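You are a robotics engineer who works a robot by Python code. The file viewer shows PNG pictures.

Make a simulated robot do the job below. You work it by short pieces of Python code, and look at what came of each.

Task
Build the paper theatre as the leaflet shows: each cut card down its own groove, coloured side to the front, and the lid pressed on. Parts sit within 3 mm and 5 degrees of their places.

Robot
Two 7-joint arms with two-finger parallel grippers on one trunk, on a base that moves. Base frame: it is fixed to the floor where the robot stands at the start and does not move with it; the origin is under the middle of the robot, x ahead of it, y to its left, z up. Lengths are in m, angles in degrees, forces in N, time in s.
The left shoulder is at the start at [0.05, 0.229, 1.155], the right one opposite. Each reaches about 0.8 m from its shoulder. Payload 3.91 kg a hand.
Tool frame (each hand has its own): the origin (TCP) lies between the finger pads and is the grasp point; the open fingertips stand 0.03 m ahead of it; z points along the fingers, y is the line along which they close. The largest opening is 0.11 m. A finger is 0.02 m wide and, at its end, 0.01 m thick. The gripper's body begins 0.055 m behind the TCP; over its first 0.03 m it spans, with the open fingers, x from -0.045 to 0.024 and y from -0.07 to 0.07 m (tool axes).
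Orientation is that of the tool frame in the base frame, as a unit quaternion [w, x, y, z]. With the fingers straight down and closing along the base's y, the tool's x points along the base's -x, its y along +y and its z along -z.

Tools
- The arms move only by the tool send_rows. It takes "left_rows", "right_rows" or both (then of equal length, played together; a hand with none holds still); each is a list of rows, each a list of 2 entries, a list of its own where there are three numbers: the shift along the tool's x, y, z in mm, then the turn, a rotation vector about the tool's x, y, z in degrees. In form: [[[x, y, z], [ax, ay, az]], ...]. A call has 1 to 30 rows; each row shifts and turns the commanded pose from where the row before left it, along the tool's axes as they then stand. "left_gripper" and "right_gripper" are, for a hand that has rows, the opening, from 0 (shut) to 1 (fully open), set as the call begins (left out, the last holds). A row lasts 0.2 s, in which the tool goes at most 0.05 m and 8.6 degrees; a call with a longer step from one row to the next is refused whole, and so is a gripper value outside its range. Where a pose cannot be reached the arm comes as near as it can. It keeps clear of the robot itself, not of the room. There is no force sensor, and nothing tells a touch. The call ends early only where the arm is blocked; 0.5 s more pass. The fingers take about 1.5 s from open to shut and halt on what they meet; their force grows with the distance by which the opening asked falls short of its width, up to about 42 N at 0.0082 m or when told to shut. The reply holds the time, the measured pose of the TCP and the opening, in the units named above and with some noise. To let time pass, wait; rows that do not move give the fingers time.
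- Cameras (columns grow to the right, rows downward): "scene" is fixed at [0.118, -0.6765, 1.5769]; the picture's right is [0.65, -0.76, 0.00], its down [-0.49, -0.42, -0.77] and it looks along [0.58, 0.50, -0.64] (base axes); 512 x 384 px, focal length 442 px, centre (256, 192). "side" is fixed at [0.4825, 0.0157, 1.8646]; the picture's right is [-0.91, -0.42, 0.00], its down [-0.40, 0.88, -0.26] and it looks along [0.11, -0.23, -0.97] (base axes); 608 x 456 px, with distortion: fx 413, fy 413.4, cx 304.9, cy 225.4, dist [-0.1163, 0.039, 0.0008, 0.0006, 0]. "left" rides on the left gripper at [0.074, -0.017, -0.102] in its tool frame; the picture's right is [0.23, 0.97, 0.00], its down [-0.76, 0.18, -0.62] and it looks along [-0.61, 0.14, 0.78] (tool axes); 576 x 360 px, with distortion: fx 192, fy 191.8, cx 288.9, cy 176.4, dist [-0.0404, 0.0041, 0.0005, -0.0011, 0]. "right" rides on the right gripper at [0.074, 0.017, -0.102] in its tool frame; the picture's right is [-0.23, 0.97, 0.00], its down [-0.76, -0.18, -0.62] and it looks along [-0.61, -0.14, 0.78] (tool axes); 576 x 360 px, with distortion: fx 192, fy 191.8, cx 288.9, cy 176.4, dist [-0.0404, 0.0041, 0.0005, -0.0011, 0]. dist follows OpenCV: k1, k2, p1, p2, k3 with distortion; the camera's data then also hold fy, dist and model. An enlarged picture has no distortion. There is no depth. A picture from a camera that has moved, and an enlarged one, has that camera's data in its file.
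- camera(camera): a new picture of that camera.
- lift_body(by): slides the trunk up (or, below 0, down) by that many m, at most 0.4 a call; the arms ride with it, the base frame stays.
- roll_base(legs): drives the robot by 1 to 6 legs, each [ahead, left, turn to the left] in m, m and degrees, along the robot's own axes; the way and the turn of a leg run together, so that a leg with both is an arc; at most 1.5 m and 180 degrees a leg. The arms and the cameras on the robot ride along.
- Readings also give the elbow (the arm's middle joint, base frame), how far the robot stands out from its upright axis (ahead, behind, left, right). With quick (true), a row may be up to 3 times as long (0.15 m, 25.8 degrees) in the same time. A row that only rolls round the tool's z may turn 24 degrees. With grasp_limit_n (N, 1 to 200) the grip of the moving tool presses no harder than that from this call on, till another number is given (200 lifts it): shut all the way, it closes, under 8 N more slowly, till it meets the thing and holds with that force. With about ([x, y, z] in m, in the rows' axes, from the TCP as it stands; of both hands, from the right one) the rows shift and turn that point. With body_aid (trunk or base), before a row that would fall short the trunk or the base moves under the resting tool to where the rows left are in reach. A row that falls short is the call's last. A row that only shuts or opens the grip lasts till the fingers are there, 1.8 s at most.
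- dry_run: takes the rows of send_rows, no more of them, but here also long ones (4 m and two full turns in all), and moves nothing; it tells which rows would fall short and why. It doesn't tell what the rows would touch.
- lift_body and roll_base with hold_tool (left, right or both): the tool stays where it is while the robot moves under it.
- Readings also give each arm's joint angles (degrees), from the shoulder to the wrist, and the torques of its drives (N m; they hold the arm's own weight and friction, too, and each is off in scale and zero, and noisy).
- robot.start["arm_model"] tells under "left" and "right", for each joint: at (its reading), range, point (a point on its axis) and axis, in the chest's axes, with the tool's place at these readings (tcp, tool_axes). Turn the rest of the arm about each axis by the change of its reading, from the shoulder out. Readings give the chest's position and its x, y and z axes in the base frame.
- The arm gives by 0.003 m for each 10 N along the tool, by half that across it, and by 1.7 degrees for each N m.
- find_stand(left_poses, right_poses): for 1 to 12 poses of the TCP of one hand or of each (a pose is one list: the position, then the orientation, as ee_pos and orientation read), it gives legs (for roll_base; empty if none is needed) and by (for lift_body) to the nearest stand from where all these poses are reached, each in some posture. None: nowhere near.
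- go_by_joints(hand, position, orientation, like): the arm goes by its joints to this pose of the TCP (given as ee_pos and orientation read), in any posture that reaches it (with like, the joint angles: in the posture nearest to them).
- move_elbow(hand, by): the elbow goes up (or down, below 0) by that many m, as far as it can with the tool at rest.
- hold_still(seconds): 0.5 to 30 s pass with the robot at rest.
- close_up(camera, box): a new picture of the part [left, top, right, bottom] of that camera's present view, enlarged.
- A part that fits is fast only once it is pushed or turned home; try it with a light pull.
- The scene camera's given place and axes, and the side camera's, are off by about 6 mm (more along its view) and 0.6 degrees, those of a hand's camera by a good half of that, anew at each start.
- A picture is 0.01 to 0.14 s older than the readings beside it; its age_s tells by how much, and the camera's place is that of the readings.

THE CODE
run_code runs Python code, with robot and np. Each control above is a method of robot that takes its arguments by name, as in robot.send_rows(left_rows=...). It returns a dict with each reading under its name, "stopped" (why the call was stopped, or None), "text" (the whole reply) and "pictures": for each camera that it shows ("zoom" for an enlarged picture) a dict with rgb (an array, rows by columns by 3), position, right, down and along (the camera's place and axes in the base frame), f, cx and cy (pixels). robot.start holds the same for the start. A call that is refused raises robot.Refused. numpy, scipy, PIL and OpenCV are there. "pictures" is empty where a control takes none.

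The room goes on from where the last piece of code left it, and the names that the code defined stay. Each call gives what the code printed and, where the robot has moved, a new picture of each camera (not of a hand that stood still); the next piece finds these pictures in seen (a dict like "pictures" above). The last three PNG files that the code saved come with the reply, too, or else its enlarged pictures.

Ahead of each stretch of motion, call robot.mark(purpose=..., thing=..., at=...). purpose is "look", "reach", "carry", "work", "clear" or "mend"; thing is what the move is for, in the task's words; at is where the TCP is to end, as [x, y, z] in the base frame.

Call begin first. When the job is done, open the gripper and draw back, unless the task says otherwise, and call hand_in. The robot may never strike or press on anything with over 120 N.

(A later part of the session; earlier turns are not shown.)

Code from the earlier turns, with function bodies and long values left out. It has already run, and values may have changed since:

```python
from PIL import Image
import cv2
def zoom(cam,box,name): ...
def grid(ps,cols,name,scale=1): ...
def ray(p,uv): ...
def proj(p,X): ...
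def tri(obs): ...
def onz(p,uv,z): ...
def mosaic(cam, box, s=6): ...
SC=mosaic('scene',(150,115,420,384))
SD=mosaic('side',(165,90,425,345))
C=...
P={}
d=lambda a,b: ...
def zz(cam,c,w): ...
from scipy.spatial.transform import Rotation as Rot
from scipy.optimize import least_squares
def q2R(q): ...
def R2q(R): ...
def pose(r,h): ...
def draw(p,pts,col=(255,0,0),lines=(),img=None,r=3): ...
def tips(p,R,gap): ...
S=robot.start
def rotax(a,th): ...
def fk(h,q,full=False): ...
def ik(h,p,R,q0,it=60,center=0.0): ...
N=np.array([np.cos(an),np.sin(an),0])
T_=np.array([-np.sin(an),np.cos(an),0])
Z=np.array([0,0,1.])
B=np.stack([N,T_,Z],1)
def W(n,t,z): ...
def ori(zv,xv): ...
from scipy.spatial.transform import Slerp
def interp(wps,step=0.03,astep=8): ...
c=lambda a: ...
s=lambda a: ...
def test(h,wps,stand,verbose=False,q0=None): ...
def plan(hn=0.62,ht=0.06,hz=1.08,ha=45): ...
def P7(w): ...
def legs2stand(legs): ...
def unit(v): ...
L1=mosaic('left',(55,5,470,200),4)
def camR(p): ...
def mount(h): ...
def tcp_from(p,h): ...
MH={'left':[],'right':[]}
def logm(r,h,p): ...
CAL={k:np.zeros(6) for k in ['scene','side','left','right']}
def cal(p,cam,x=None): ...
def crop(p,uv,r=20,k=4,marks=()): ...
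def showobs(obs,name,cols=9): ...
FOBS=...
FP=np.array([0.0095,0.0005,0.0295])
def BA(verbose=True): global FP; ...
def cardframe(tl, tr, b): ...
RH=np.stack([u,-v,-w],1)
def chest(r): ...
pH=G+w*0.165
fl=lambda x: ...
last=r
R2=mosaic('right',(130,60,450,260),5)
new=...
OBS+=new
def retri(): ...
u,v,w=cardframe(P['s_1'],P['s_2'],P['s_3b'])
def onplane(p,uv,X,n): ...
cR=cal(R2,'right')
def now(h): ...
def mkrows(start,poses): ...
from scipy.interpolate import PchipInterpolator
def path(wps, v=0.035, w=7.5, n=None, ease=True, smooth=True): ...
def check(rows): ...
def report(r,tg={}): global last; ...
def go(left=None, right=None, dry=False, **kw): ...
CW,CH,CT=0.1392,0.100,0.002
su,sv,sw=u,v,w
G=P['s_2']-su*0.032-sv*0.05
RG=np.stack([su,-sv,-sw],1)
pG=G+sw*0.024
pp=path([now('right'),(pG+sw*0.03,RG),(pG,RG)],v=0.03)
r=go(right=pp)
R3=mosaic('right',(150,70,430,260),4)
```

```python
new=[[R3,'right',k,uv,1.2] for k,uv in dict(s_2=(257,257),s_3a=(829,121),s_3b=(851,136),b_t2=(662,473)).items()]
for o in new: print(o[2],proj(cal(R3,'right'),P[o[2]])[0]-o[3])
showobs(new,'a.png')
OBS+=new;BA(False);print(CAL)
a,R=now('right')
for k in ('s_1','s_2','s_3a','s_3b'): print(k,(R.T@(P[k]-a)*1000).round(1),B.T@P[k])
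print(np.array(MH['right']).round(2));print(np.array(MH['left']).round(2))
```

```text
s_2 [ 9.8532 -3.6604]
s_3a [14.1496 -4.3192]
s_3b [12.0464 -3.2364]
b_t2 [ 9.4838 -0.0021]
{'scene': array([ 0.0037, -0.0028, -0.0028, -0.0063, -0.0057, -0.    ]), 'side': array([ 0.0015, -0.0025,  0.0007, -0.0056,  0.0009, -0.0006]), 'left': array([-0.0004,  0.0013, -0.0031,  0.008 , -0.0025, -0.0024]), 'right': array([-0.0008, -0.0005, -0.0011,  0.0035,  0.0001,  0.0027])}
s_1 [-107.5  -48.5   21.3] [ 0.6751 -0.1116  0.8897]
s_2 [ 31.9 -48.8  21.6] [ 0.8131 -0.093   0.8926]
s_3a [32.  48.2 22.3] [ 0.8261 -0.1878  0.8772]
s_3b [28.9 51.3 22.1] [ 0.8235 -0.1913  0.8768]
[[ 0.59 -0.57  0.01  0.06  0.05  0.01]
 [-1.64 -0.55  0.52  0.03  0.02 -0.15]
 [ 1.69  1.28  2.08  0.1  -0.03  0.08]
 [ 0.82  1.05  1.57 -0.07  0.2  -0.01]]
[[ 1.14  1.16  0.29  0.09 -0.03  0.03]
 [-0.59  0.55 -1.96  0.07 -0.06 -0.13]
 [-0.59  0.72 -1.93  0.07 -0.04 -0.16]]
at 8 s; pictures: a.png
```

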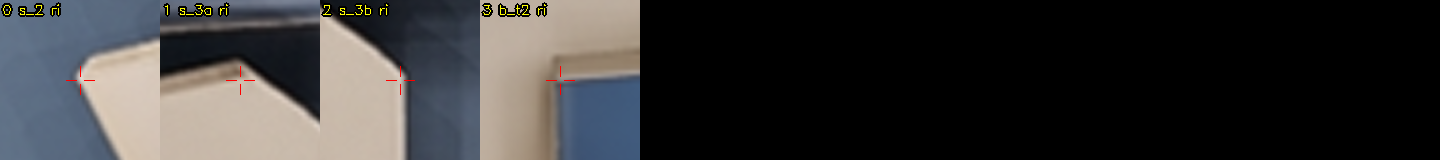

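```python
PN={}  # per picture pose error of a hand camera (camera axes)
def cal(p,cam,x=None,pn=None):
    x=CAL[cam] if x is None else x
    if pn is None: pn=PN.get(id(p),np.zeros(6))
    x=x+pn
    R=camR(p);q=dict(p);q['position']=np.array(p['position'])+R@x[:3];R=R@Rot.from_rotvec(x[3:]).as_matrix()
    q['right'],q['down'],q['along']=R.T;return q
def BA(verbose=True):
    global FP
    cams=list(CAL);cnt={}
    for o in OBS: cnt.setdefault(o[2],[]).append(o)
    names=[k for k in cnt if len(cnt[k])>1]
    X0=np.array([tri([(cal(o[0],o[1]),o[3]) for o in cnt[k]])[0] for k in names])
    idx={k:i for i,k in enumerate(names)};ob=[o for o in OBS if o[2] in idx]
    groups={}
    for o in ob: groups.setdefault(id(o[0]),[]).append(o)
    hp=[k for k,g in groups.items() if g[0][1] in('left','right')];n0=27+6*len(hp)
    sig={'scene':[.004,.004,.007]+[.007]*3,'side':[.004,.004,.007]+[.007]*3,'left':[.002,.002,.003]+[.004]*3,'right':[.002,.002,.003]+[.004]*3}
    def res(x):
        cs={k:x[6*i:6*i+6] for i,k in enumerate(cams)};fp=x[24:27];X=x[n0:].reshape(-1,3);out=[]
        pn={k:x[27+6*i:33+6*i] for i,k in enumerate(hp)}
        for k,g in groups.items():
            uv=proj(cal(g[0][0],g[0][1],cs[g[0][1]],pn.get(k,np.zeros(6))),X[[idx[o[2]] for o in g]])
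            out.append(((uv-np.array([o[3] for o in g]))/np.array([o[4] for o in g])[:,None]).ravel())
        for p,cam,(tp,tRr),gap,sx,sy,uv,sg in FOBS:
            out.append((proj(cal(p,cam,cs[cam],np.zeros(6)),tp+tRr@np.array([sx*fp[0],sy*(gap/2+fp[1]),fp[2]]))[0]-uv)/(sg if cam in('left','right') else 3*sg))
        for k in cams: out.append(cs[k]/sig[k])
        for k in hp: out.append(pn[k]/np.array([.001]*3+[.0015]*3))
        out.append((fp-[0.0095,0.0005,0.0295])/0.001)
        return np.concatenate(out)
    x0=np.r_[np.concatenate([CAL[k] for k in cams]),FP,np.concatenate([PN.get(k,np.zeros(6)) for k in hp]),X0.ravel()]
    sol=least_squares(res,x0,loss='soft_l1',f_scale=2,x_scale=0.001)
    for i,k in enumerate(cams): CAL[k]=sol.x[6*i:6*i+6]
    for i,k in enumerate(hp): PN[k]=sol.x[27+6*i:33+6*i]
    FP=sol.x[24:27];X=sol.x[n0:].reshape(-1,3)
    cov=np.linalg.inv(sol.jac.T@sol.jac);sdv=np.sqrt(np.diag(cov))
    if verbose:
        print('rms',np.sqrt(np.mean(sol.fun**2)),'FP',FP)
        for k in cams: print(k,(CAL[k][:3]*1000).round(1),np.degrees(CAL[k][3:]).round(2))
        for k in hp: print('pic',groups[k][0][1],(B.T@camR(groups[k][0][0])@PN[k][:3]*1000).round(1),np.degrees(PN[k][3:]).round(2))
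        i=0
        for g in groups.values():
            for o in g:
                e=sol.fun[i:i+2]*o[4];i+=2
                if np.abs(e).max()>2.2: print('  big',o[1],o[2],e.round(1))
        print('finger res',(sol.fun[i:i+2*len(FOBS)]).round(1))
    for k in names:
        P[k]=X[idx[k]]
        if verbose==2: print(k,B.T@P[k],(sdv[n0+3*idx[k]:n0+3+3*idx[k]]*1000).round(1))
def truepose(p,h):
    return tcp_from(cal(p,h,np.zeros(6)),h)
OBS[-3][3]=(829,121);OBS[-1][3]=(662,473)
BA(2)
a2,Q2=tcp_from(R2,'right')
CMD={'right':(pH+RH@Q2.T@(pG-a2),RH@Q2.T@RG)}
print('hover: cam',B.T@(a2-pH)*1000,'reading',B.T@(np.array([0.6434,-0.4877,1.0455])-pH)*1000,'BA',B.T@(truepose(R2,'right')[0]-pH)*1000)
pc=CMD['right'][0]
print('now: cam',B.T@(now('right')[0]-pc)*1000,'reading',B.T@(last['right_ee_pos']-pc)*1000,'BA',B.T@(truepose(R3,'right')[0]-pc)*1000)
a,R=truepose(R3,'right')
for k in ('s_1','s_2','s_3a','s_3b'): print(k,(R.T@(P[k]-a)*1000).round(1))
```

```text
rms 0.5052175969139542 FP [0.0095 0.0012 0.0295]
scene [ 2.3 -0.5 -1.6] [-0.23 -0.2   0.08]
side [ 1.2 -0.7  2.8] [-0.22 -0.    0.2 ]
left [-0.4  0.2 -0.8] [ 0.16 -0.14  0.04]
right [-1.6 -0.3  0.3] [0.39 0.05 0.34]
pic left [-0.9 -0.3  0.8] [ 0.03 -0.02  0.01]
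pic right [0.7 0.9 0.1] [-0.02  0.04 -0.  ]
pic right [-0.4  0.6 -0.7] [ 0.06 -0.   -0.  ]
pic right [ 0.4 -1.1 -0.2] [0.   0.02 0.01]
  big right g_tl [3.1 1.1]
finger res [ 0.   0.1  0.3  0.2 -0.4 -0.3 -0.1  0.2 -0.4  0.  -0.4 -0.8 -0.1  0.3  0.2  0.5  0.   0.   0.1  0.1]
g_tl [0.6573 0.1957 0.8993] [1.  0.9 1.5]
g_tr [0.7961 0.2041 0.8978] [1.2 1.  1.7]
h_t1 [ 0.5961 -0.0134  0.8981] [0.7 0.7 1.3]
h_t2 [ 0.7343 -0.0128  0.8979] [0.7 0.7 1.3]
f_t1 [ 0.6815 -0.0421  0.9055] [0.7 0.7 1.3]
f_t2 [ 0.8193 -0.0313  0.898 ] [0.8 0.8 1.4]
s_1 [ 0.6756 -0.1109  0.8885] [0.6 0.7 1.3]
s_2 [ 0.8133 -0.0931  0.8917] [0.7 0.8 1.3]
b_t1 [ 0.62   -0.1587  0.8828] [0.6 0.7 1.3]
b_t2 [ 0.7585 -0.1605  0.8831] [0.7 0.7 1.3]
l_1 [ 0.5723 -0.0336  0.8778] [0.7 0.7 1.4]
l_3 [ 0.5666 -0.1528  0.8777] [0.7 0.7 1.3]
l_2 [ 0.7403 -0.042   0.878 ] [0.7 0.8 1.4]
bb_fr [0.5734 0.1966 0.8924] [1.  1.1 1.8]
box_fl [0.5722 0.3558 0.9913] [1.2 1.5 1.8]
s_3a [ 0.826  -0.1878  0.8767] [0.8 0.8 1.4]
s_3b [ 0.8234 -0.1913  0.8764] [0.7 0.8 1.4]
hover: cam [-1.1525  0.2774  1.8929] reading [ 0.6952 -0.4646 -0.3118] BA [-1.402   0.8449  1.1581]
now: cam [-1.0144  2.0216  1.0235] reading [-0.0576  1.3393 -0.6713] BA [-0.5832  0.9193  0.8058]
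s_1 [-107.2  -50.1   22.5]
s_2 [ 31.7 -49.7  22.4]
s_3a [31.6 47.  22.7]
s_3b [28.5 50.2 22.5]
at 8 s; pictures: none, as the robot has not moved
```

```python
def intool(p,h):
    # the picture's camera, in the tool frame of its hand
    m,Rm=mount(h);q=dict(p);x=CAL[h];q['position']=m+Rm@x[:3];R=Rm@Rot.from_rotvec(x[3:]).as_matrix();q['right'],q['down'],q['along']=R.T;return q
ct=intool(R3,'right')
for uv in [(876,227),(920,217),(960,245),(990,283),(1036,282),(1075,335),(1157,400)]:
    print(uv,(onplane(ct,uv,np.array([0.0095,0,0]),np.array([1.,0,0]))*1000).round(1))
ct=intool(R2,'right')
for uv in [(1655,650),(1535,670),(1530,690)]:
    print(uv,(onplane(ct,uv,np.array([0.0095,0,0]),np.array([1.,0,0]))*1000).round(1))
for uv in [(1615,680),(120,918)]:
    print('body',uv,(onplane(ct,uv,np.array([0.024,0,0]),np.array([1.,0,0]))*1000).round(1))
retri()
def gboxes(gap,h='right'):
    g=gap/2;bx=[]
    for sg in(-1,1):
        for z0,z1,th,xw in[(0.008,0.030,0.0105,0.010),(-0.040,0.008,0.017,0.010),(-0.058,-0.040,0.020,0.015)]:
            y=sorted([sg*g,sg*(g+th)]);bx.append(('finger%+d'%sg,[-xw,y[0],z0],[xw,y[1],z1]))
    yb=max(0.058,g+0.017)
    bx.append(('body',[-0.045,-yb,-0.105],[0.024,yb,-0.055]))
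    bx.append(('wrist',[-0.075,-0.048,-0.24],[0.048,0.048,-0.095]))
    cy=-0.017 if h=='left' else 0.017
    bx.append(('cam',[0.055,cy-0.025,-0.14],[0.105,cy+0.025,-0.088]))
    return [(n_,np.array(a),np.array(b)) for n_,a,b in bx]
def seg(a,b,d=0.002): return np.linspace(a,b,max(2,int(np.linalg.norm(np.subtract(a,b))/d)+1))
def rect(o,e1,e2,d=0.004):
    return np.concatenate([seg(o+e2*k,o+e2*k+e1,d) for k in np.linspace(0,1,max(2,int(np.linalg.norm(e2)/d)+1))])
def cuboid(lo,hi,d=0.004):
    lo,hi=np.array(lo),np.array(hi);E=np.diag(hi-lo);out=[]
    for i in range(3):
        for k in(0,1): out.append(rect(lo+k*E[i],E[(i+1)%3],E[(i+2)%3],d))
    return np.concatenate(out)@B.T
def cardpts(tl,tr,b,bottom,strip=0.0085):
    u=unit(tr-tl);v=tr-b;v=unit(v-u*(v@u));w=np.cross(u,v);w*=np.sign(w[2]);e=tr-tl;out=[]
    for dz in(0,-CT):
        o=tl+w*dz
        out+=[rect(o,e,-v*strip,0.002),rect(o,u*strip,-v*CH,0.002),rect(o+e,-u*strip,-v*CH,0.002),rect(o-v*CH,e,v*bottom)]
    return np.concatenate(out)
SCN={'green':cardpts(P['g_tl'],P['g_tr'],P['g_br'],0.06),'houses':cardpts(P['h_t1'],P['h_t2'],P['h_b2'],0.065),'flowers':cardpts(P['f_t1'],P['f_t2'],P['f_b2'],0.05),
'blue':cardpts(P['b_t1'],P['b_t2'],P['b_b2'],0.05),
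'lid':rect(P['l_1'],P['l_2']-P['l_1'],P['l_3']-P['l_1'],0.003),'knob':cuboid([.642,-.109,.878],[.665,-.086,.899]),
'bar1':cuboid([.605,.090,.864],[.789,.101,.8865]),'bar2':cuboid([.605,.0005,.864],[.789,.0115,.8865]),
'floor':rect(W(.565,-.26,.864),N*.265,T_*.413,0.005),
'rim':np.concatenate([cuboid([.563,-.262,.861],[.568,.154,.876]),cuboid([.827,-.262,.861],[.832,.154,.876]),cuboid([.563,-.263,.861],[.832,-.258,.876]),cuboid([.563,.149,.861],[.832,.154,.876])]),
'box':np.concatenate([cuboid([.572,.197,.89],[.684,.357,.993]),cuboid([.558,.183,.861],[.698,.369,.89])]),
'table':rect(W(.48,-.4,.861),N*.5,T_*.84,0.01)}
lt=[tri([(cal(S['pictures']['scene'],'scene'),a),(cal(S['pictures']['side'],'side'),b)])[0] for a,b in [((429,121),(217,43)),((320,46),(51,159)),((267,141),(139,243))]]
print([B.T@x for x in lt])
SCN['leaflet']=rect(P['leaf'],lt[0]-P['leaf'],lt[2]-P['leaf'],0.01)
def clear(poses,gap,h,skip=(),extra=(),lim=0.02):
    best={};gaps=np.broadcast_to(gap,(len(poses),))
    for i,(p,R) in enumerate(poses):
        for k,pts in SCN.items():
            if k in skip: continue
            L=(pts-p)@R
            for n_,lo,hi in gboxes(gaps[i],h)+list(extra):
                dd=np.maximum(lo-L,L-hi);out=np.linalg.norm(np.maximum(dd,0),axis=1)+np.minimum(dd.max(1),0)
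                m=out.min()
                if m<lim and m<best.get((n_,k),(9,))[0]: best[(n_,k)]=(m,i)
    print('; '.join(f'{a}-{b}: {m*1000:.1f}mm@{i}' for (a,b),(m,i) in sorted(best.items(),key=lambda x:x[1][0])))
p0,Q0=CMD['right']
piv=W(0.735,-0.161,0.879)
def skypose(s_,dth,dz,extra=0):
    Rr=rotax(N,np.radians(dth));dirn=Rr@B@np.array([0.06,c(8.8),s(8.8)])
    return piv+Rr@(p0-piv)+dirn*s_/1000+Z*dz/1000+T_*extra/1000,Rr@Q0
wp=[skypose(*x) for x in [(0,0,0),(1,-1.2,1.5),(9,-1.2,1.5),(20,6,1.5),(35,14,1.5),(49,16,1),(49,16,1,20)]]
pp=path(wp,v=0.008,w=4,smooth=False);print(len(pp))
skybox=[('card',np.array([-0.1075,-0.05,0.0225]),np.array([0.032,0.05,0.0245]))]
clear(pp,0.1,'right',extra=skybox)
```

```text
(876, 227) [ 9.5 55.9 28. ]
(920, 217) [ 9.5 63.4 28.2]
(960, 245) [ 9.5 65.2 15.5]
(990, 283) [ 9.5 64.4  2.3]
(1036, 282) [ 9.5 69.9  0.1]
(1075, 335) [  9.5  68.2 -14.4]
(1157, 400) [  9.5  69.6 -29.6]
(1655, 650) [  9.5  69.7 -42.7]
(1535, 670) [  9.5  60.6 -42.7]
(1530, 690) [  9.5  59.2 -44.7]
body (1615, 680) [ 24.   54.2 -57.7]
body (120, 918) [ 24.  -52.3 -57.6]
g_br [0.8    0.1108 0.8698] [0.3 0.3]
h_b1 [0.5969 0.0809 0.8669] [0.6 0.6]
h_b2 [0.7335 0.0808 0.8672] [0.7 0.7]
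f_b2 [0.8099 0.0617 0.8671] [0.1 0.1]
s_3 [ 0.8242 -0.1898  0.8765] [0.2 0.2]
b_b1 [ 0.6197 -0.255   0.867 ] [0.5 0.5]
b_b2 [ 0.7567 -0.2563  0.8681] [0.2 0.2]
knob [ 0.6533 -0.097   0.898 ] [0.2 0.2]
box_bl [0.6825 0.3573 0.9899] [0.3 0.3]
box_br [0.683  0.1985 0.9927] [0.2 0.2]
box_fr [0.572  0.198  0.9942] [0.7 0.7]
pl_fr [0.5593 0.1839 0.8891] [1.4 1.4]
pl_fl [0.5579 0.3683 0.8895] [0.2 0.2]
pl_br [0.6971 0.1849 0.89  ] [0.2 0.2]
tr_1 [0.5656 0.1527 0.876 ] [0.2 0.2]
tr_2 [0.8296 0.1513 0.8747] [1.4 1.4]
tr_3 [ 0.8277 -0.26    0.876 ] [0.7 0.7]
tr_4 [ 0.5637 -0.2594  0.8744] [0.5 0.5]
bar1a [0.6107 0.0963 0.8863] [0.2 0.2]
bar1b [0.7838 0.0957 0.887 ] [0.1 0.1]
bar2b [0.7836 0.0062 0.8867] [0.3 0.3]
bar2a [0.6103 0.007  0.8861] [0.2 0.2]
leaf [ 0.8601 -0.0275  0.863 ] [1.2 1.2]
[array([ 1.0052, -0.0319,  1.1298]), array([1.0145, 0.386 , 1.1264]), array([0.8649, 0.3892, 0.8697])]
11
card-blue: -1.0mm@1; card-rim: 0.3mm@0; card-lid: 1.3mm@10; finger+1-floor: 4.1mm@2; finger+1-table: 7.1mm@2; card-floor: 8.8mm@3; card-knob: 10.9mm@0; card-table: 11.9mm@3; finger+1-rim: 17.0mm@10; card-flowers: 17.9mm@10; finger-1-floor: 19.3mm@0
at 8 s; pictures: none, as the robot has not moved
```

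```python
SCN['leaflet']=rect(P['leaf'],lt[0]-P['leaf'],lt[2]-P['leaf'],0.01)
CMD['left']=((pose(last,'left')[0]+now('left')[0])/2,now('left')[1])
def go(left=None,right=None,dry=False,**kw):
    n=max(len(x) for x in (left,right) if x is not None);args={};tg={}
    for h,x in (('left',left),('right',right)):
        if x is None: continue
        x=list(x)+[x[-1]]*(n-len(x));args[h+'_rows']=mkrows(CMD[h],x);tg[h]=x[-1];print(h,'rows,mm,deg',[float(a) for a in check(args[h+'_rows'])])
    if dry:
        for i in range(0,1): r=robot.dry_run(**{k:v_[:30] for k,v_ in args.items()});print(r['text'])
        return r
    for i in range(0,n,30):
        r=robot.send_rows(**{k:v_[i:i+30] for k,v_ in args.items()},**(kw if i==0 else {}))
        if r['stopped']: print(r['text']);break
    for h in tg: CMD[h]=tg[h]
    report(r,tg)
    for h in tg: print(h,'reading err',(B.T@(r[h+'_ee_pos']-tg[h][0])*1000).round(1))
    return r
r=go(right=[CMD['right']],right_gripper=0.0,grasp_limit_n=20)
if 0.094<r['right_finger_gap']<0.103:
    robot.mark(purpose='carry',thing='yellow sky card',at=fl(wp[-1][0]))
    r=go(right=[wp[1],skypose(5,-1.2,1.5),skypose(10,-1.2,1.5)])
a=zz('scene',(325,315),120);b=zz('side',(350,160),110);c_=zz('right',(310,170),200)
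grid([a,b,c_],2,'a.png')
```

```text
right rows,mm,deg [1.0, 0.0, 0.0]
t 9.0 stopped None
left ntz [0.5873 0.1049 1.1439] gap 0.1101 q [112.6, 9.0, -85.0, 83.7, -68.4, 100.5, -102.4]
right ntz [ 0.7878 -0.1495  0.9042] gap 0.0992 q [82.0, 31.0, -84.8, 46.7, -87.0, 83.8, 7.5] err mm [-1.2  0.8 -0.6] deg [-0.08  0.08 -0.2 ]
right reading err [ 0.7  0.2 -1.1]
right rows,mm,deg [3.0, 5.0, 1.2]
t 9.9 stopped None
left ntz [0.5873 0.105  1.1439] gap 0.1101 q [112.7, 9.0, -85.0, 83.7, -68.4, 100.5, -102.4]
right ntz [ 0.7883 -0.1396  0.9072] gap 0.0991 q [82.4, 30.2, -85.4, 47.8, -87.9, 83.9, 9.6] err mm [-1.3  0.3 -0.2] deg [-0.04  0.12 -0.2 ]
right reading err [ 0.  -0.3  0. ]
at 10 s; pictures: scene, right, side, a.png
```

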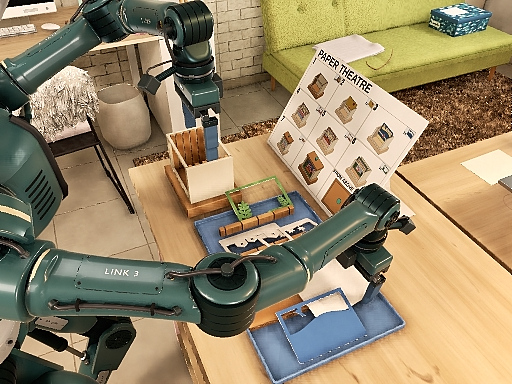

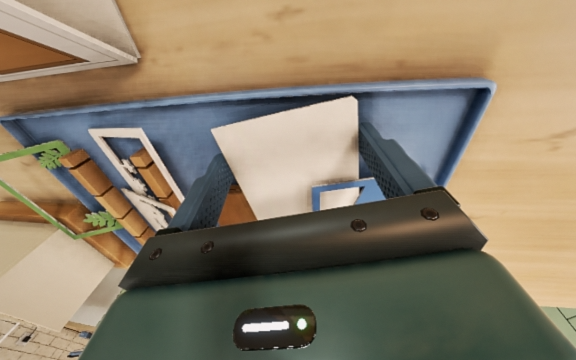

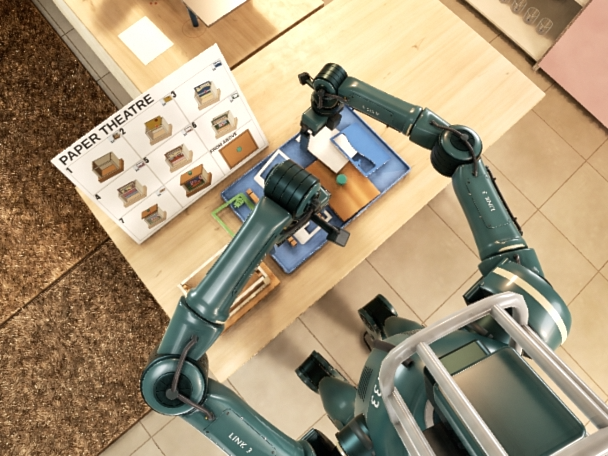

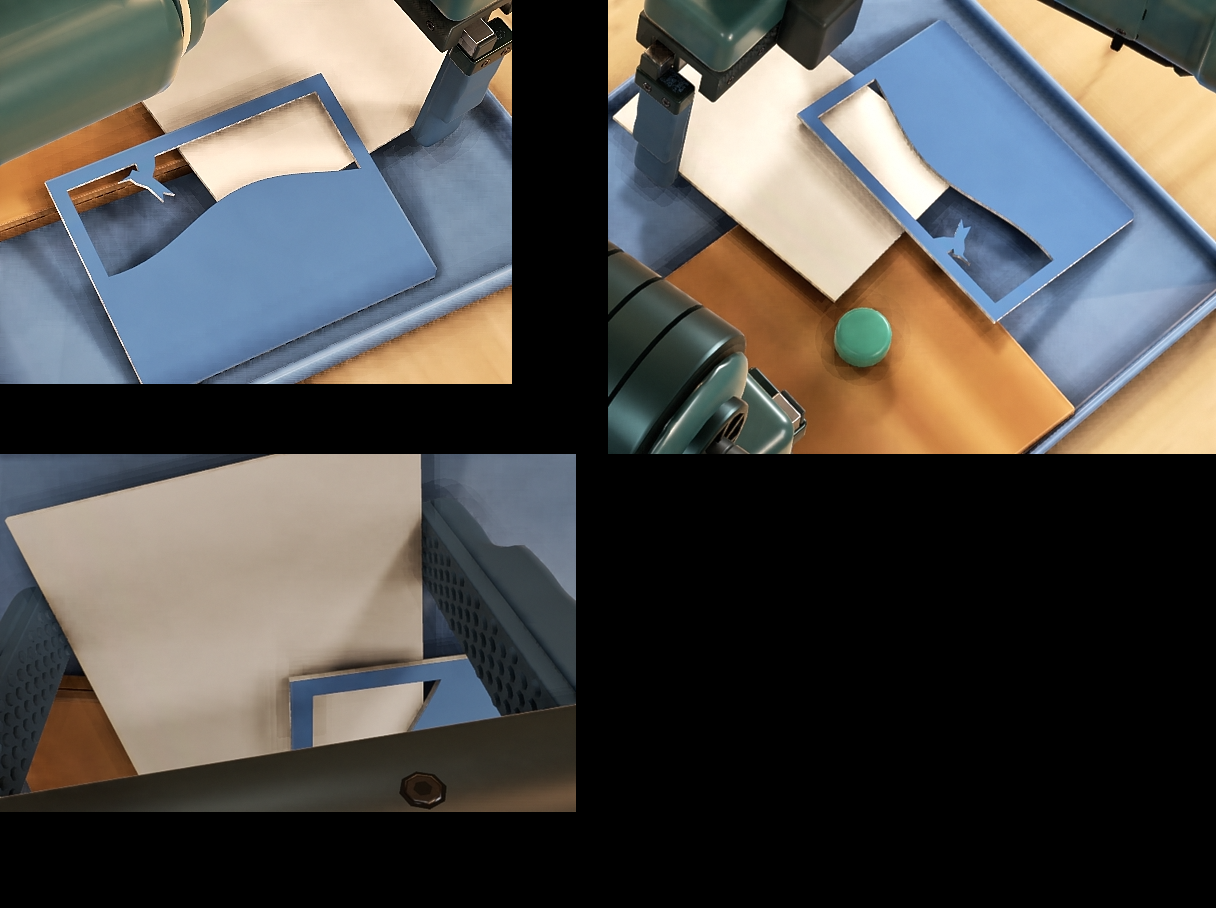

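```python
wp2=[CMD['right']]+[skypose(*x) for x in [(19,6,1.5),(35,14,1.5),(49,16,1),(49,16,1,24)]]
pp=path(wp2,v=0.009,w=4,smooth=False)
clear(pp,0.1,'right',extra=skybox)
r=go(right=pp)
a=zz('scene',(325,305),140);b=zz('side',(345,165),130);c_=zz('right',(330,170),260)
grid([a,b,c_],2,'a.png')
```

```text
card-blue: -1.0mm@2; card-rim: 0.7mm@1; card-lid: 1.4mm@6; finger+1-floor: 3.9mm@1; finger+1-table: 7.0mm@1; card-floor: 8.6mm@2; card-knob: 11.4mm@0; card-table: 11.6mm@1; card-flowers: 16.2mm@9; finger+1-rim: 17.0mm@7
right rows,mm,deg [10.0, 8.3, 3.7]
t 12.4 stopped None
left ntz [0.5873 0.1049 1.1439] gap 0.1101 q [112.6, 9.0, -85.0, 83.7, -68.4, 100.5, -102.4]
right ntz [ 0.7914 -0.0901  0.9291] gap 0.0991 q [79.8, 29.8, -77.4, 46.8, -77.5, 82.4, 7.1] err mm [-0.5 -0.8  0.8] deg [ 0.02 -0.19 -0.22]
right reading err [ 0.4 -0.4 -0.9]
at 12 s; pictures: scene, right, side, a.png
```

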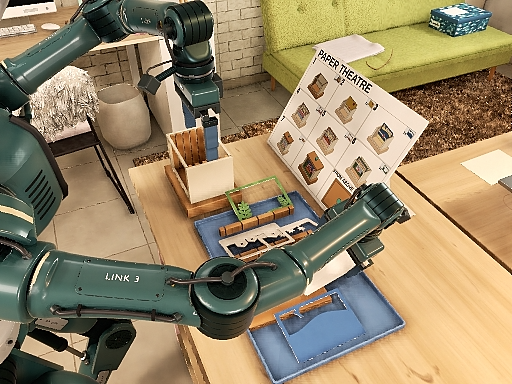

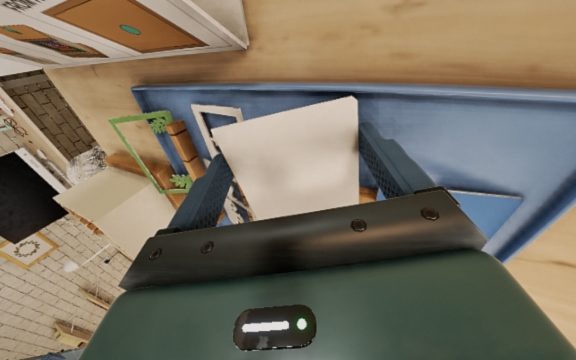

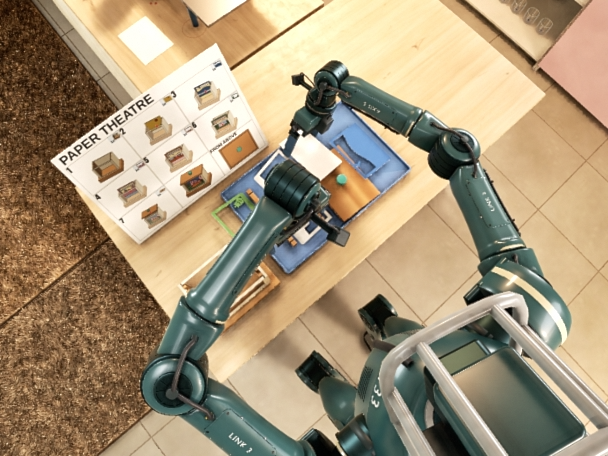

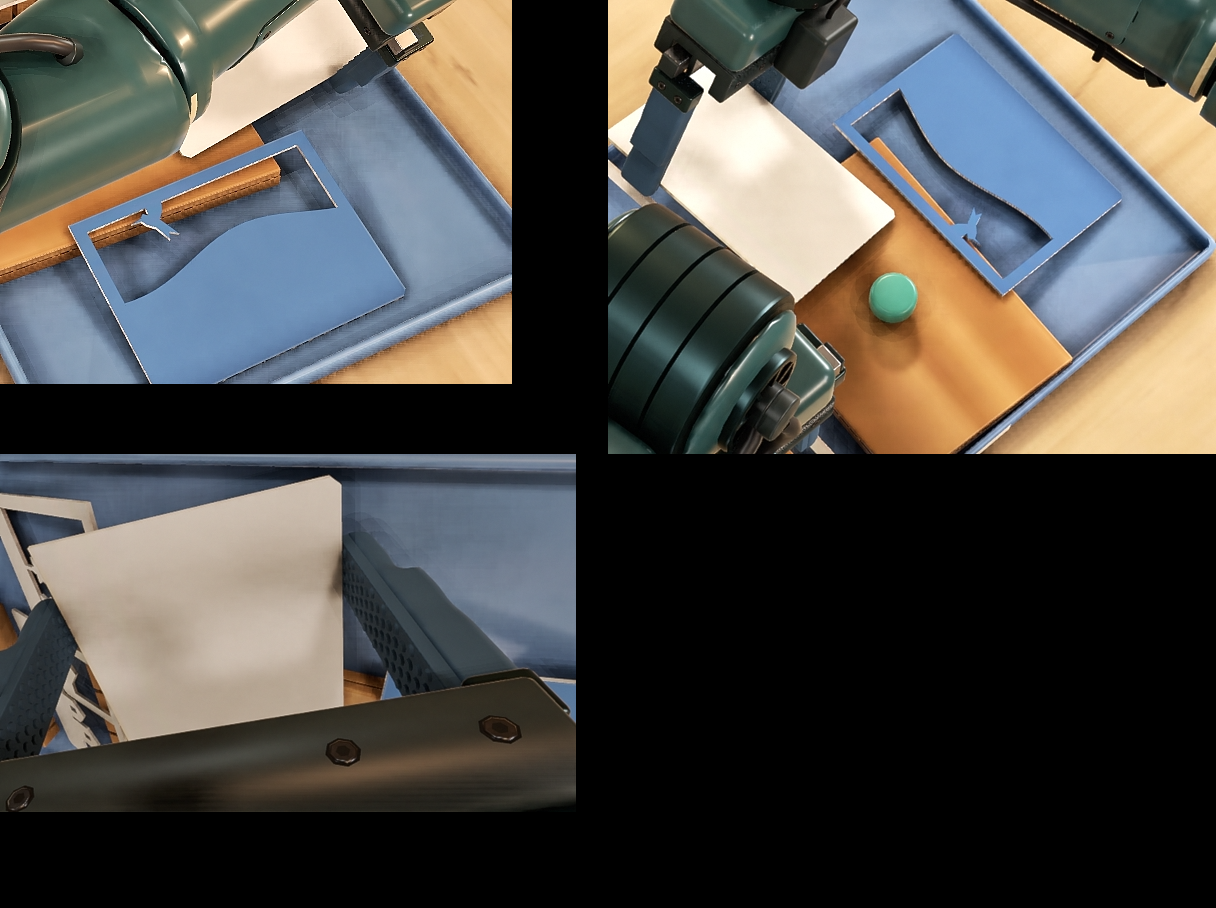

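```python
L2=mosaic('left',(318,70,470,200),6)
PN[id(L2)]=PN[id(L1)]+np.r_[camR(L1).T@(np.array(L1['position'])-L2['position']),0,0,0]
print(np.array(L1['position'])-L2['position'])
def rectify(p,o,e1,e2,r1,r2,res=0.0002,tick=0.01):
    a=np.arange(r1[0],r1[1],res);b=np.arange(r2[0],r2[1],res);A,Bb=np.meshgrid(a,b)
    X=o+A.reshape(-1,1)*e1+Bb.reshape(-1,1)*e2
    uv=proj(p,X).reshape(len(b),len(a),2).astype(np.float32)
    im=cv2.remap(p['rgb'],uv[...,0],uv[...,1],cv2.INTER_CUBIC)
    if tick:
        for t in np.arange(np.ceil(r1[0]/tick),r1[1]/tick):
            x=int(round((t*tick-r1[0])/res));cv2.line(im,(x,0),(x,8),(255,0,0),1);cv2.putText(im,str(int(round(t*tick*1000))),(x-12,20),0,0.35,(255,0,0),1)
        for t in np.arange(np.ceil(r2[0]/tick),r2[1]/tick):
            y=int(round((t*tick-r2[0])/res));cv2.line(im,(0,y),(8,y),(255,0,0),1);cv2.putText(im,str(int(round(t*tick*1000))),(10,y+4),0,0.35,(255,0,0),1)
    return im
ZT=0.992
ims=[rectify(cal(p,cm),Z*ZT,N,T_,(0.56,0.70),(0.185,0.37)) for p,cm in[(SD,'side'),(L2,'left'),(SC,'scene')]]
grid(ims,3,'a.png')
Image.fromarray(L2['rgb']).save('b.png')
```

```text
[ 0.      0.0001 -0.0002]
at 12 s; pictures: b.png
```

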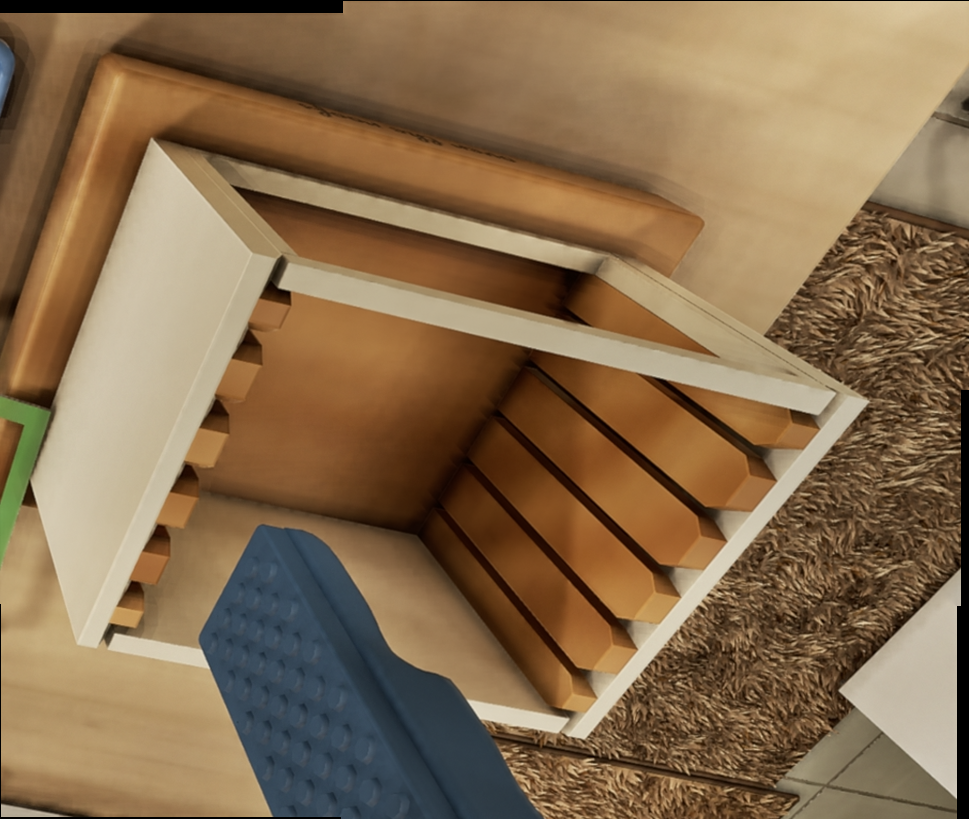

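```python
grid(ims[:2],2,'a.png');grid(ims[2:],1,'c.png')
```

```text
at 12 s; pictures: a.png, c.png
```

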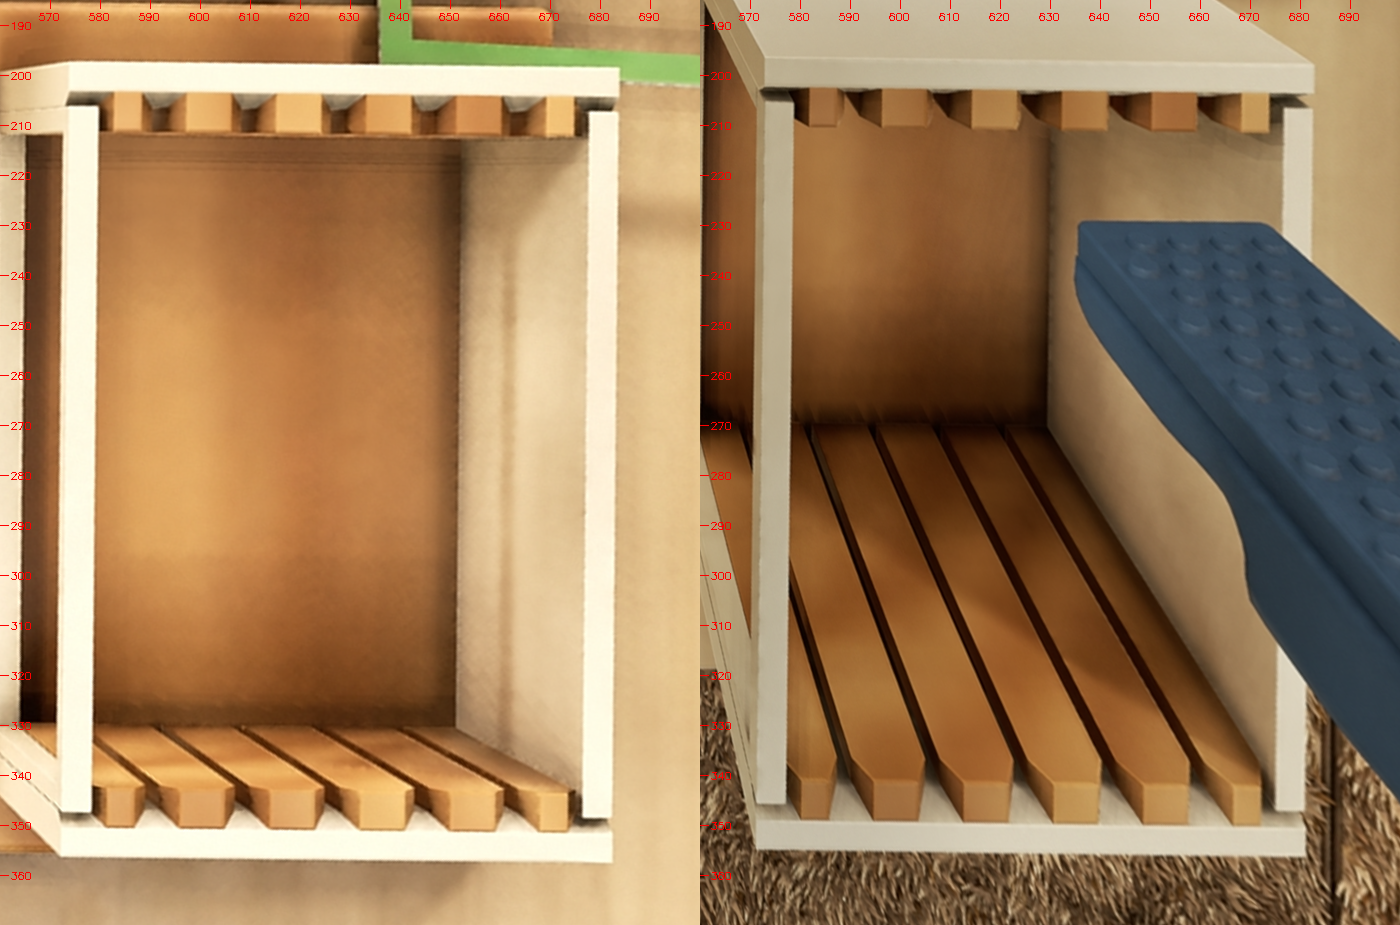

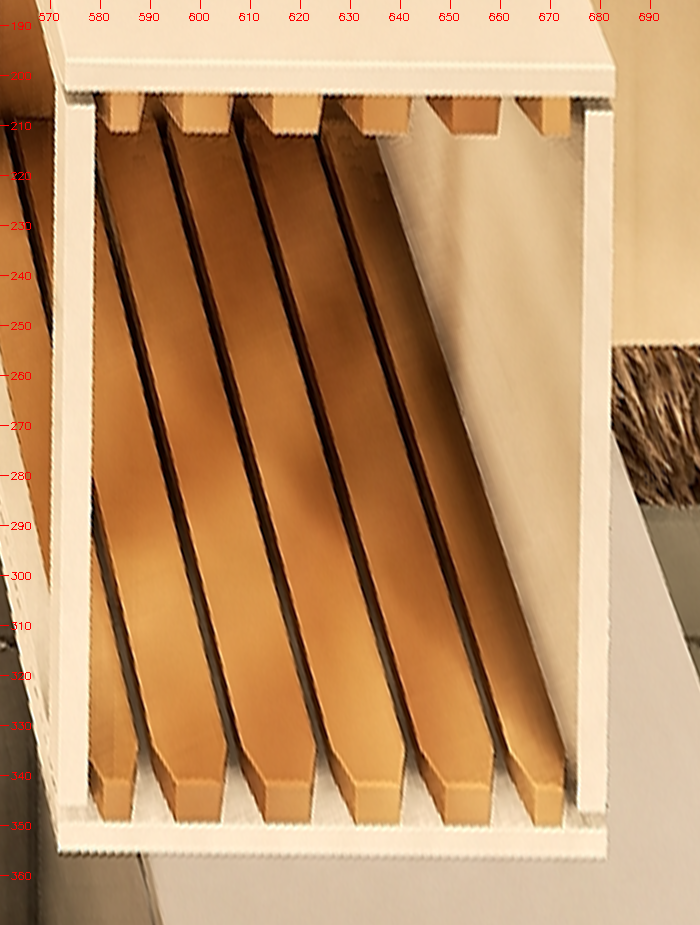

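```python
ab=np.radians(0.66);BN=rotax(Z,ab)@N;BT=rotax(Z,ab)@T_;BC=W(0.6275,0.2767,0.992)
def boxpts(lo,hi,d=0.006):
    E=np.diag(hi-lo);out=[]
    for i in range(3):
        for k in(0,1): out.append(rect(lo+k*E[i],E[(i+1)%3],E[(i+2)%3],d))
    return np.concatenate(out)
def handclear(Lp,Rp,gl,gr,extraR=(),lim=0.03):
    best={};n=max(len(Lp),len(Rp));Lp=list(Lp)+[Lp[-1]]*(n-len(Lp));Rp=list(Rp)+[Rp[-1]]*(n-len(Rp))
    gl=np.broadcast_to(gl,(n,));gr=np.broadcast_to(gr,(n,))
    for i in range(n):
        for nr,lo_,hi_ in gboxes(gr[i],'right')+list(extraR):
            X=Rp[i][0]+boxpts(lo_,hi_)@Rp[i][1].T;L=(X-Lp[i][0])@Lp[i][1]
            for nl,lo,hi in gboxes(gl[i],'left'):
                dd=np.maximum(lo-L,L-hi);m=(np.linalg.norm(np.maximum(dd,0),axis=1)+np.minimum(dd.max(1),0)).min()
                if m<lim and m<best.get((nl,nr),(9,))[0]: best[(nl,nr)]=(m,i)
    print('hands:','; '.join(f'L{a}-R{b}: {m*1000:.1f}mm@{i}' for (a,b),(m,i) in sorted(best.items(),key=lambda x:x[1][0])))
hv=B@np.array([0,c(45),s(45)]);hw=B@np.array([0,-s(45),c(45)])
TE=W(0.625,0.095,1.085)   # middle of the top edge at the handover
RRh=np.stack([N,-hv,-hw],1);pRh=TE-RRh@np.array([-0.0378,-0.05,0.0235])
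RLh=np.stack([-N,np.cross(-hv,-N),-hv],1);DEPTH=0.009
pLh=TE+hv*(0.03-DEPTH)
pc,Qc=CMD['right']
Rp=path([CMD['right'],(pc+Z*0.05-N*0.015+T_*0.005,Qc),(pRh,RRh)],v=0.035)
Lp=path([CMD['left'],(pLh+hv*0.035,RLh)],n=len(Rp)-1)
Lp.append(Lp[-1])
clear(Rp,0.1,'right',extra=skybox,skip=('blue',));handclear(Lp,Rp,np.linspace(0.11,0.03,len(Rp)),0.1,skybox)
go(left=Lp,right=Rp,dry=True)
```

```text
hands: Lfinger-1-Rfinger-1: 19.9mm@8; Lfinger+1-Rfinger-1: 25.1mm@8; Lfinger-1-Rcard: 29.5mm@8; Lfinger+1-Rcard: 29.5mm@8
left rows,mm,deg [9.0, 7.9, 6.9]
right rows,mm,deg [9.0, 38.7, 3.6]
every row is in reach
at 12 s; pictures: scene, side
```

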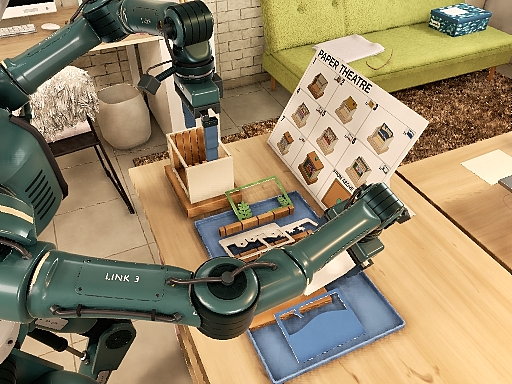

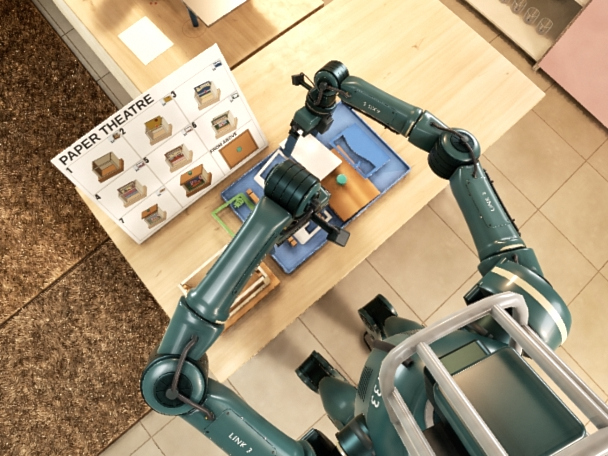

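```python
robot.mark(purpose='carry',thing='yellow sky card',at=fl(pRh))
r=go(left=Lp,right=Rp,left_gripper=0.18)
L3=mosaic('left',(170,40,400,240),5)
def cardcorners(te,U,V,Wn,side=0):
    return np.array([te+U*a*CW/2-V*b*CH+Wn*side*CT/2 for a,b in[(-1,0),(1,0),(1,1),(-1,1)]])
Q4=[(0,1),(1,2),(2,3),(3,0)]
cc=cardcorners(TE,N,hv,hw)
Image.fromarray(draw(cal(L3,'left'),cc,lines=Q4)).save('a.png')
sc_=zz('scene',proj(S['pictures']['scene'],cc.mean(0))[0],130);sd_=zz('side',proj(S['pictures']['side'],cc.mean(0))[0],130);rr=zz('right',(280,170),230)
grid([draw(cal(p,cm),cc,lines=Q4) for p,cm in[(sc_,'scene'),(sd_,'side'),(rr,'right')]],2,'b.png')
```

```text
left rows,mm,deg [9.0, 7.9, 6.9]
right rows,mm,deg [9.0, 38.7, 3.6]
t 14.7 stopped None
left ntz [0.6255 0.1342 1.1235] gap 0.0194 q [89.8, 34.3, -70.8, 99.1, -68.3, 67.7, -115.4] err mm [ 0.5 -0.4 -1.1] deg [-0.05  0.06  0.35]
right ntz [0.6639 0.0462 1.0664] gap 0.0991 q [81.3, 43.1, -69.6, 94.6, -66.5, 69.9, 48.8] err mm [1.1 3.1 0.1] deg [ 0.02  0.04 -0.25]
left reading err [-0.1 -0.1 -0.8]
right reading err [ 1.3  2.8 -0.6]
at 15 s; pictures: scene, right, left, side, a.png, b.png
```

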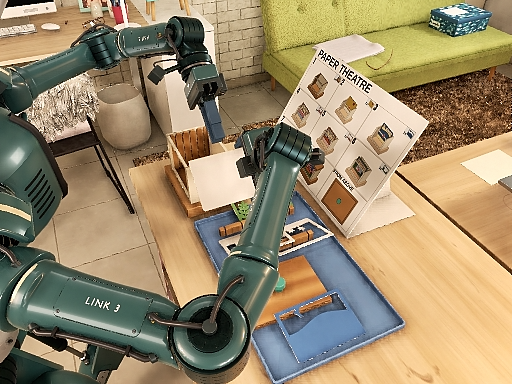

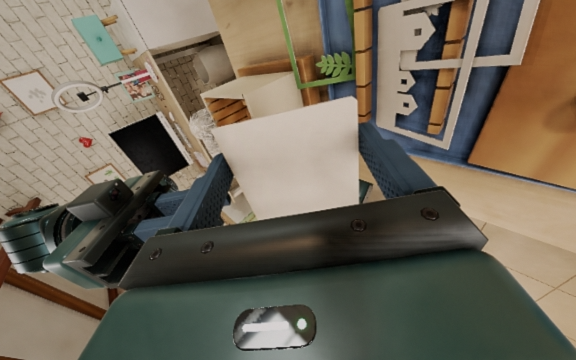

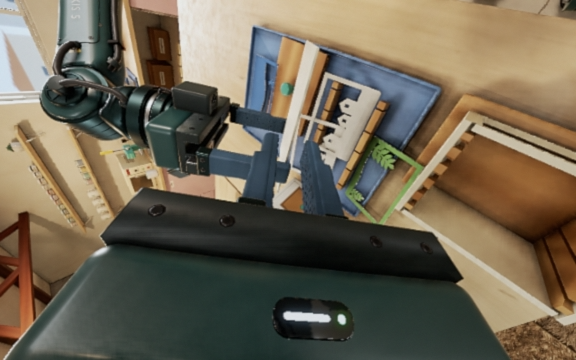

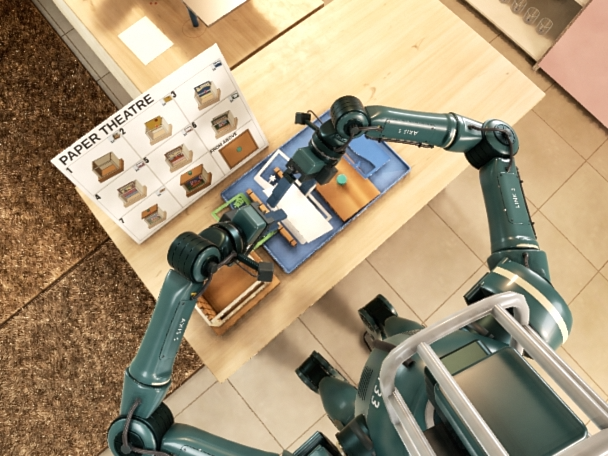

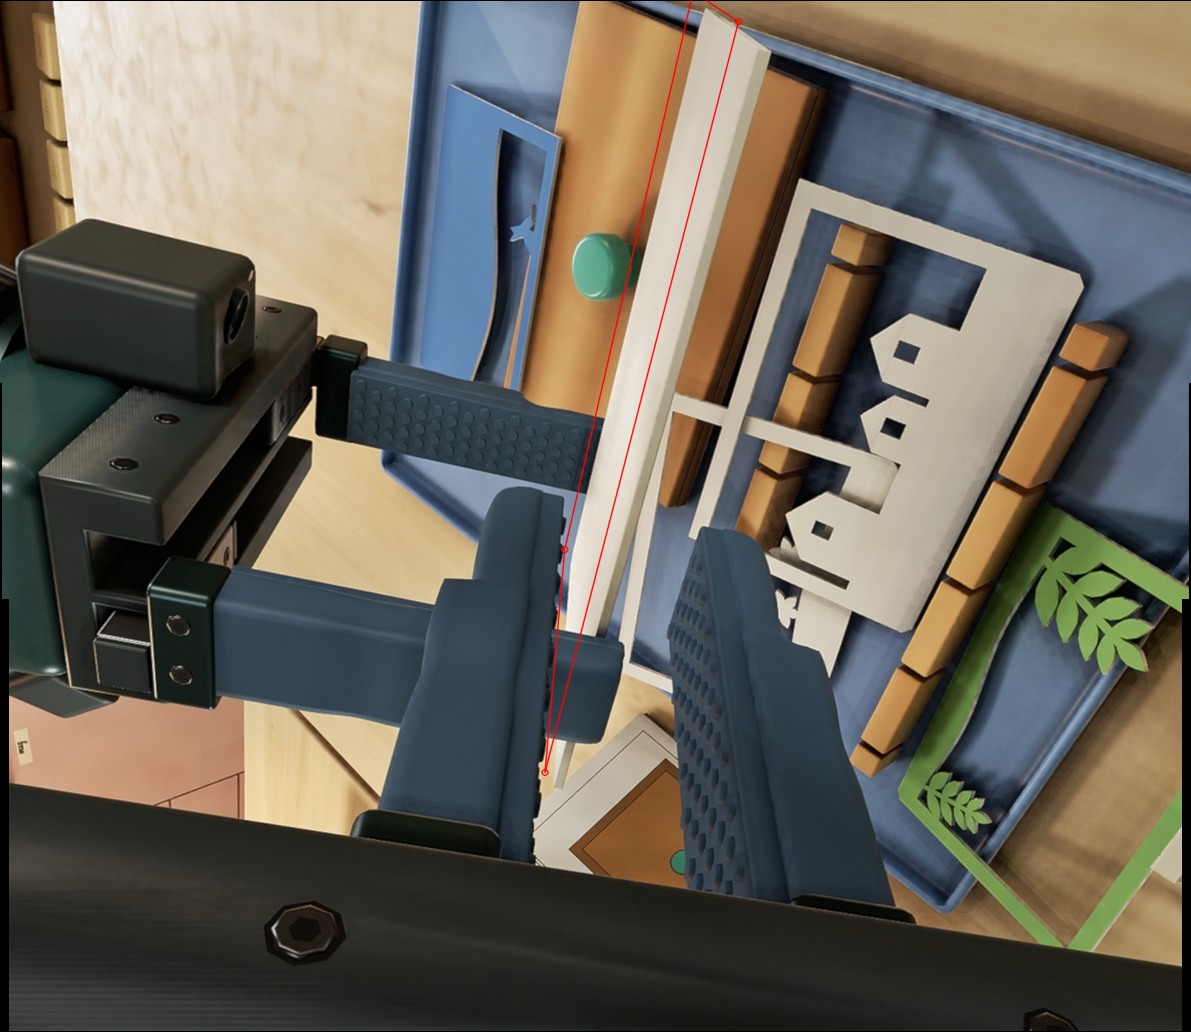

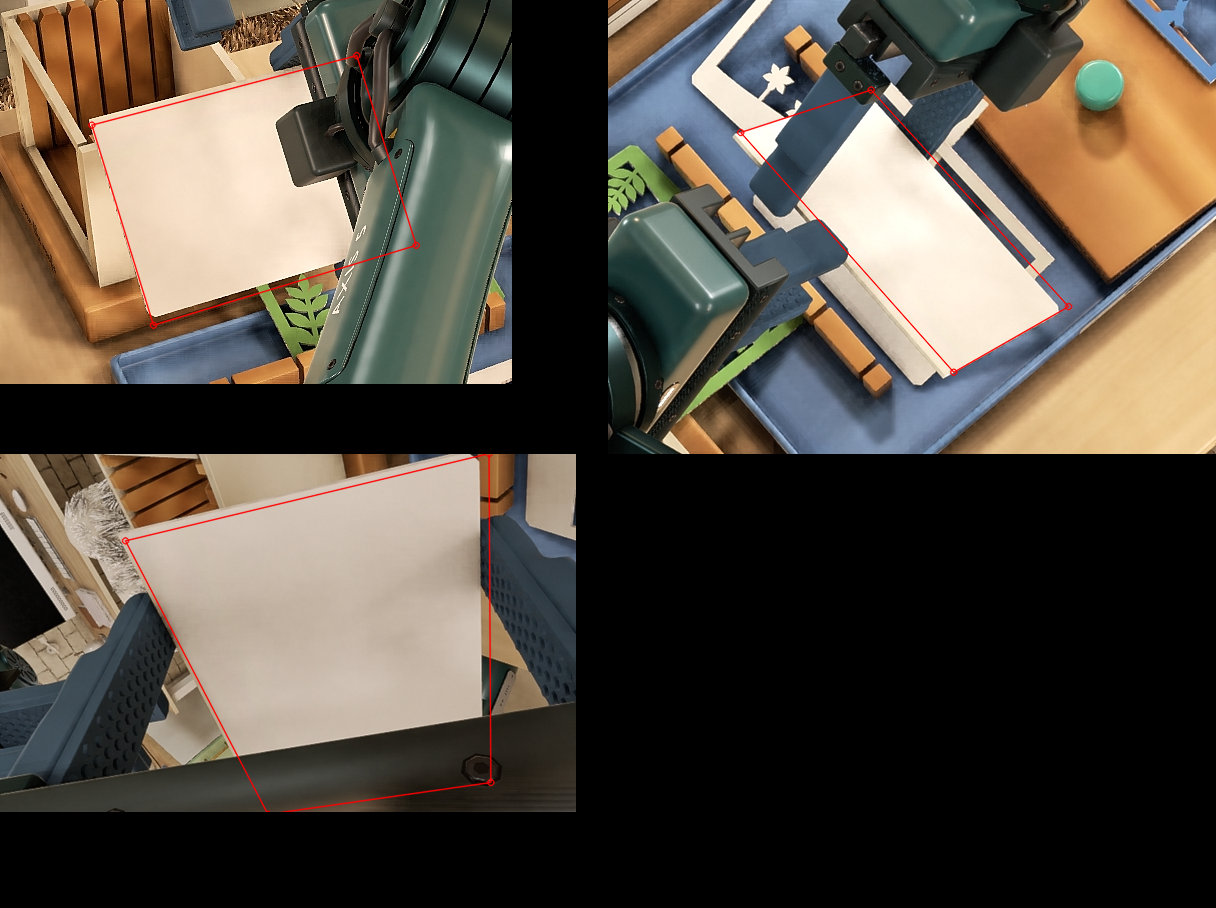

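```python
new=[[L3,'left',k,uv,1.3] for k,uv in dict(h_t1=(799,180),h_t2=(691,538),f_t1=(672,397),f_t2=(620,665),l_1=(812,88)).items()]
for o in new: print(o[2],proj(cal(L3,'left'),P[o[2]])[0]-o[3])
ct=intool(L3,'left')
fc=np.array([[sx*FP[0],sy*(0.0194/2+FP[1]),FP[2]] for sy in(-1,1) for sx in(-1,1)]);fuv=proj(ct,fc);print(fuv)
ex=[[L3,'left','f',tuple(x),1] for x in fuv]+[[L3,'left','c',x,1] for x in[(747,43),(770,53),(706,10),(556,785)]]
showobs(new+ex,'a.png',7)
def fused(h):
    a,R=now(h);b,Q=pose(last,h)
    return (a+b)/2,R@Rot.from_rotvec(Rot.from_matrix(R.T@Q).as_rotvec()/2).as_matrix()
aR,QR=fused('right');aL,QL=fused('left')
te=aR+QR@np.array([-0.0378,-0.0497,0.0235])
cc=cardcorners(te,QR[:,0],-QR[:,1],-QR[:,2]);print(((cc-aL)@QL*1000).round(1));print(proj(ct,(cc-aL)@QL))
```

```text
h_t1 [-1.3539 -7.7934]
h_t2 [-4.5949 -7.6817]
f_t1 [-14.1169 -13.6729]
f_t2 [-8.9968 -0.7012]
l_1 [-2.5589 -6.933 ]
[[540.305  602.8068]
 [562.866  497.7965]
 [670.7936 628.2996]
 [703.0855 527.4465]]
[[ 68.5   2.4  53.1]
 [-70.7   1.3  53.8]
 [-70.1   1.4 153.8]
 [ 69.1   2.5 153.1]]
[[753.6336  43.6435]
 [552.2561 783.5869]
 [569.931  557.2566]
 [702.4117   4.2706]]
at 15 s; pictures: a.png
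```

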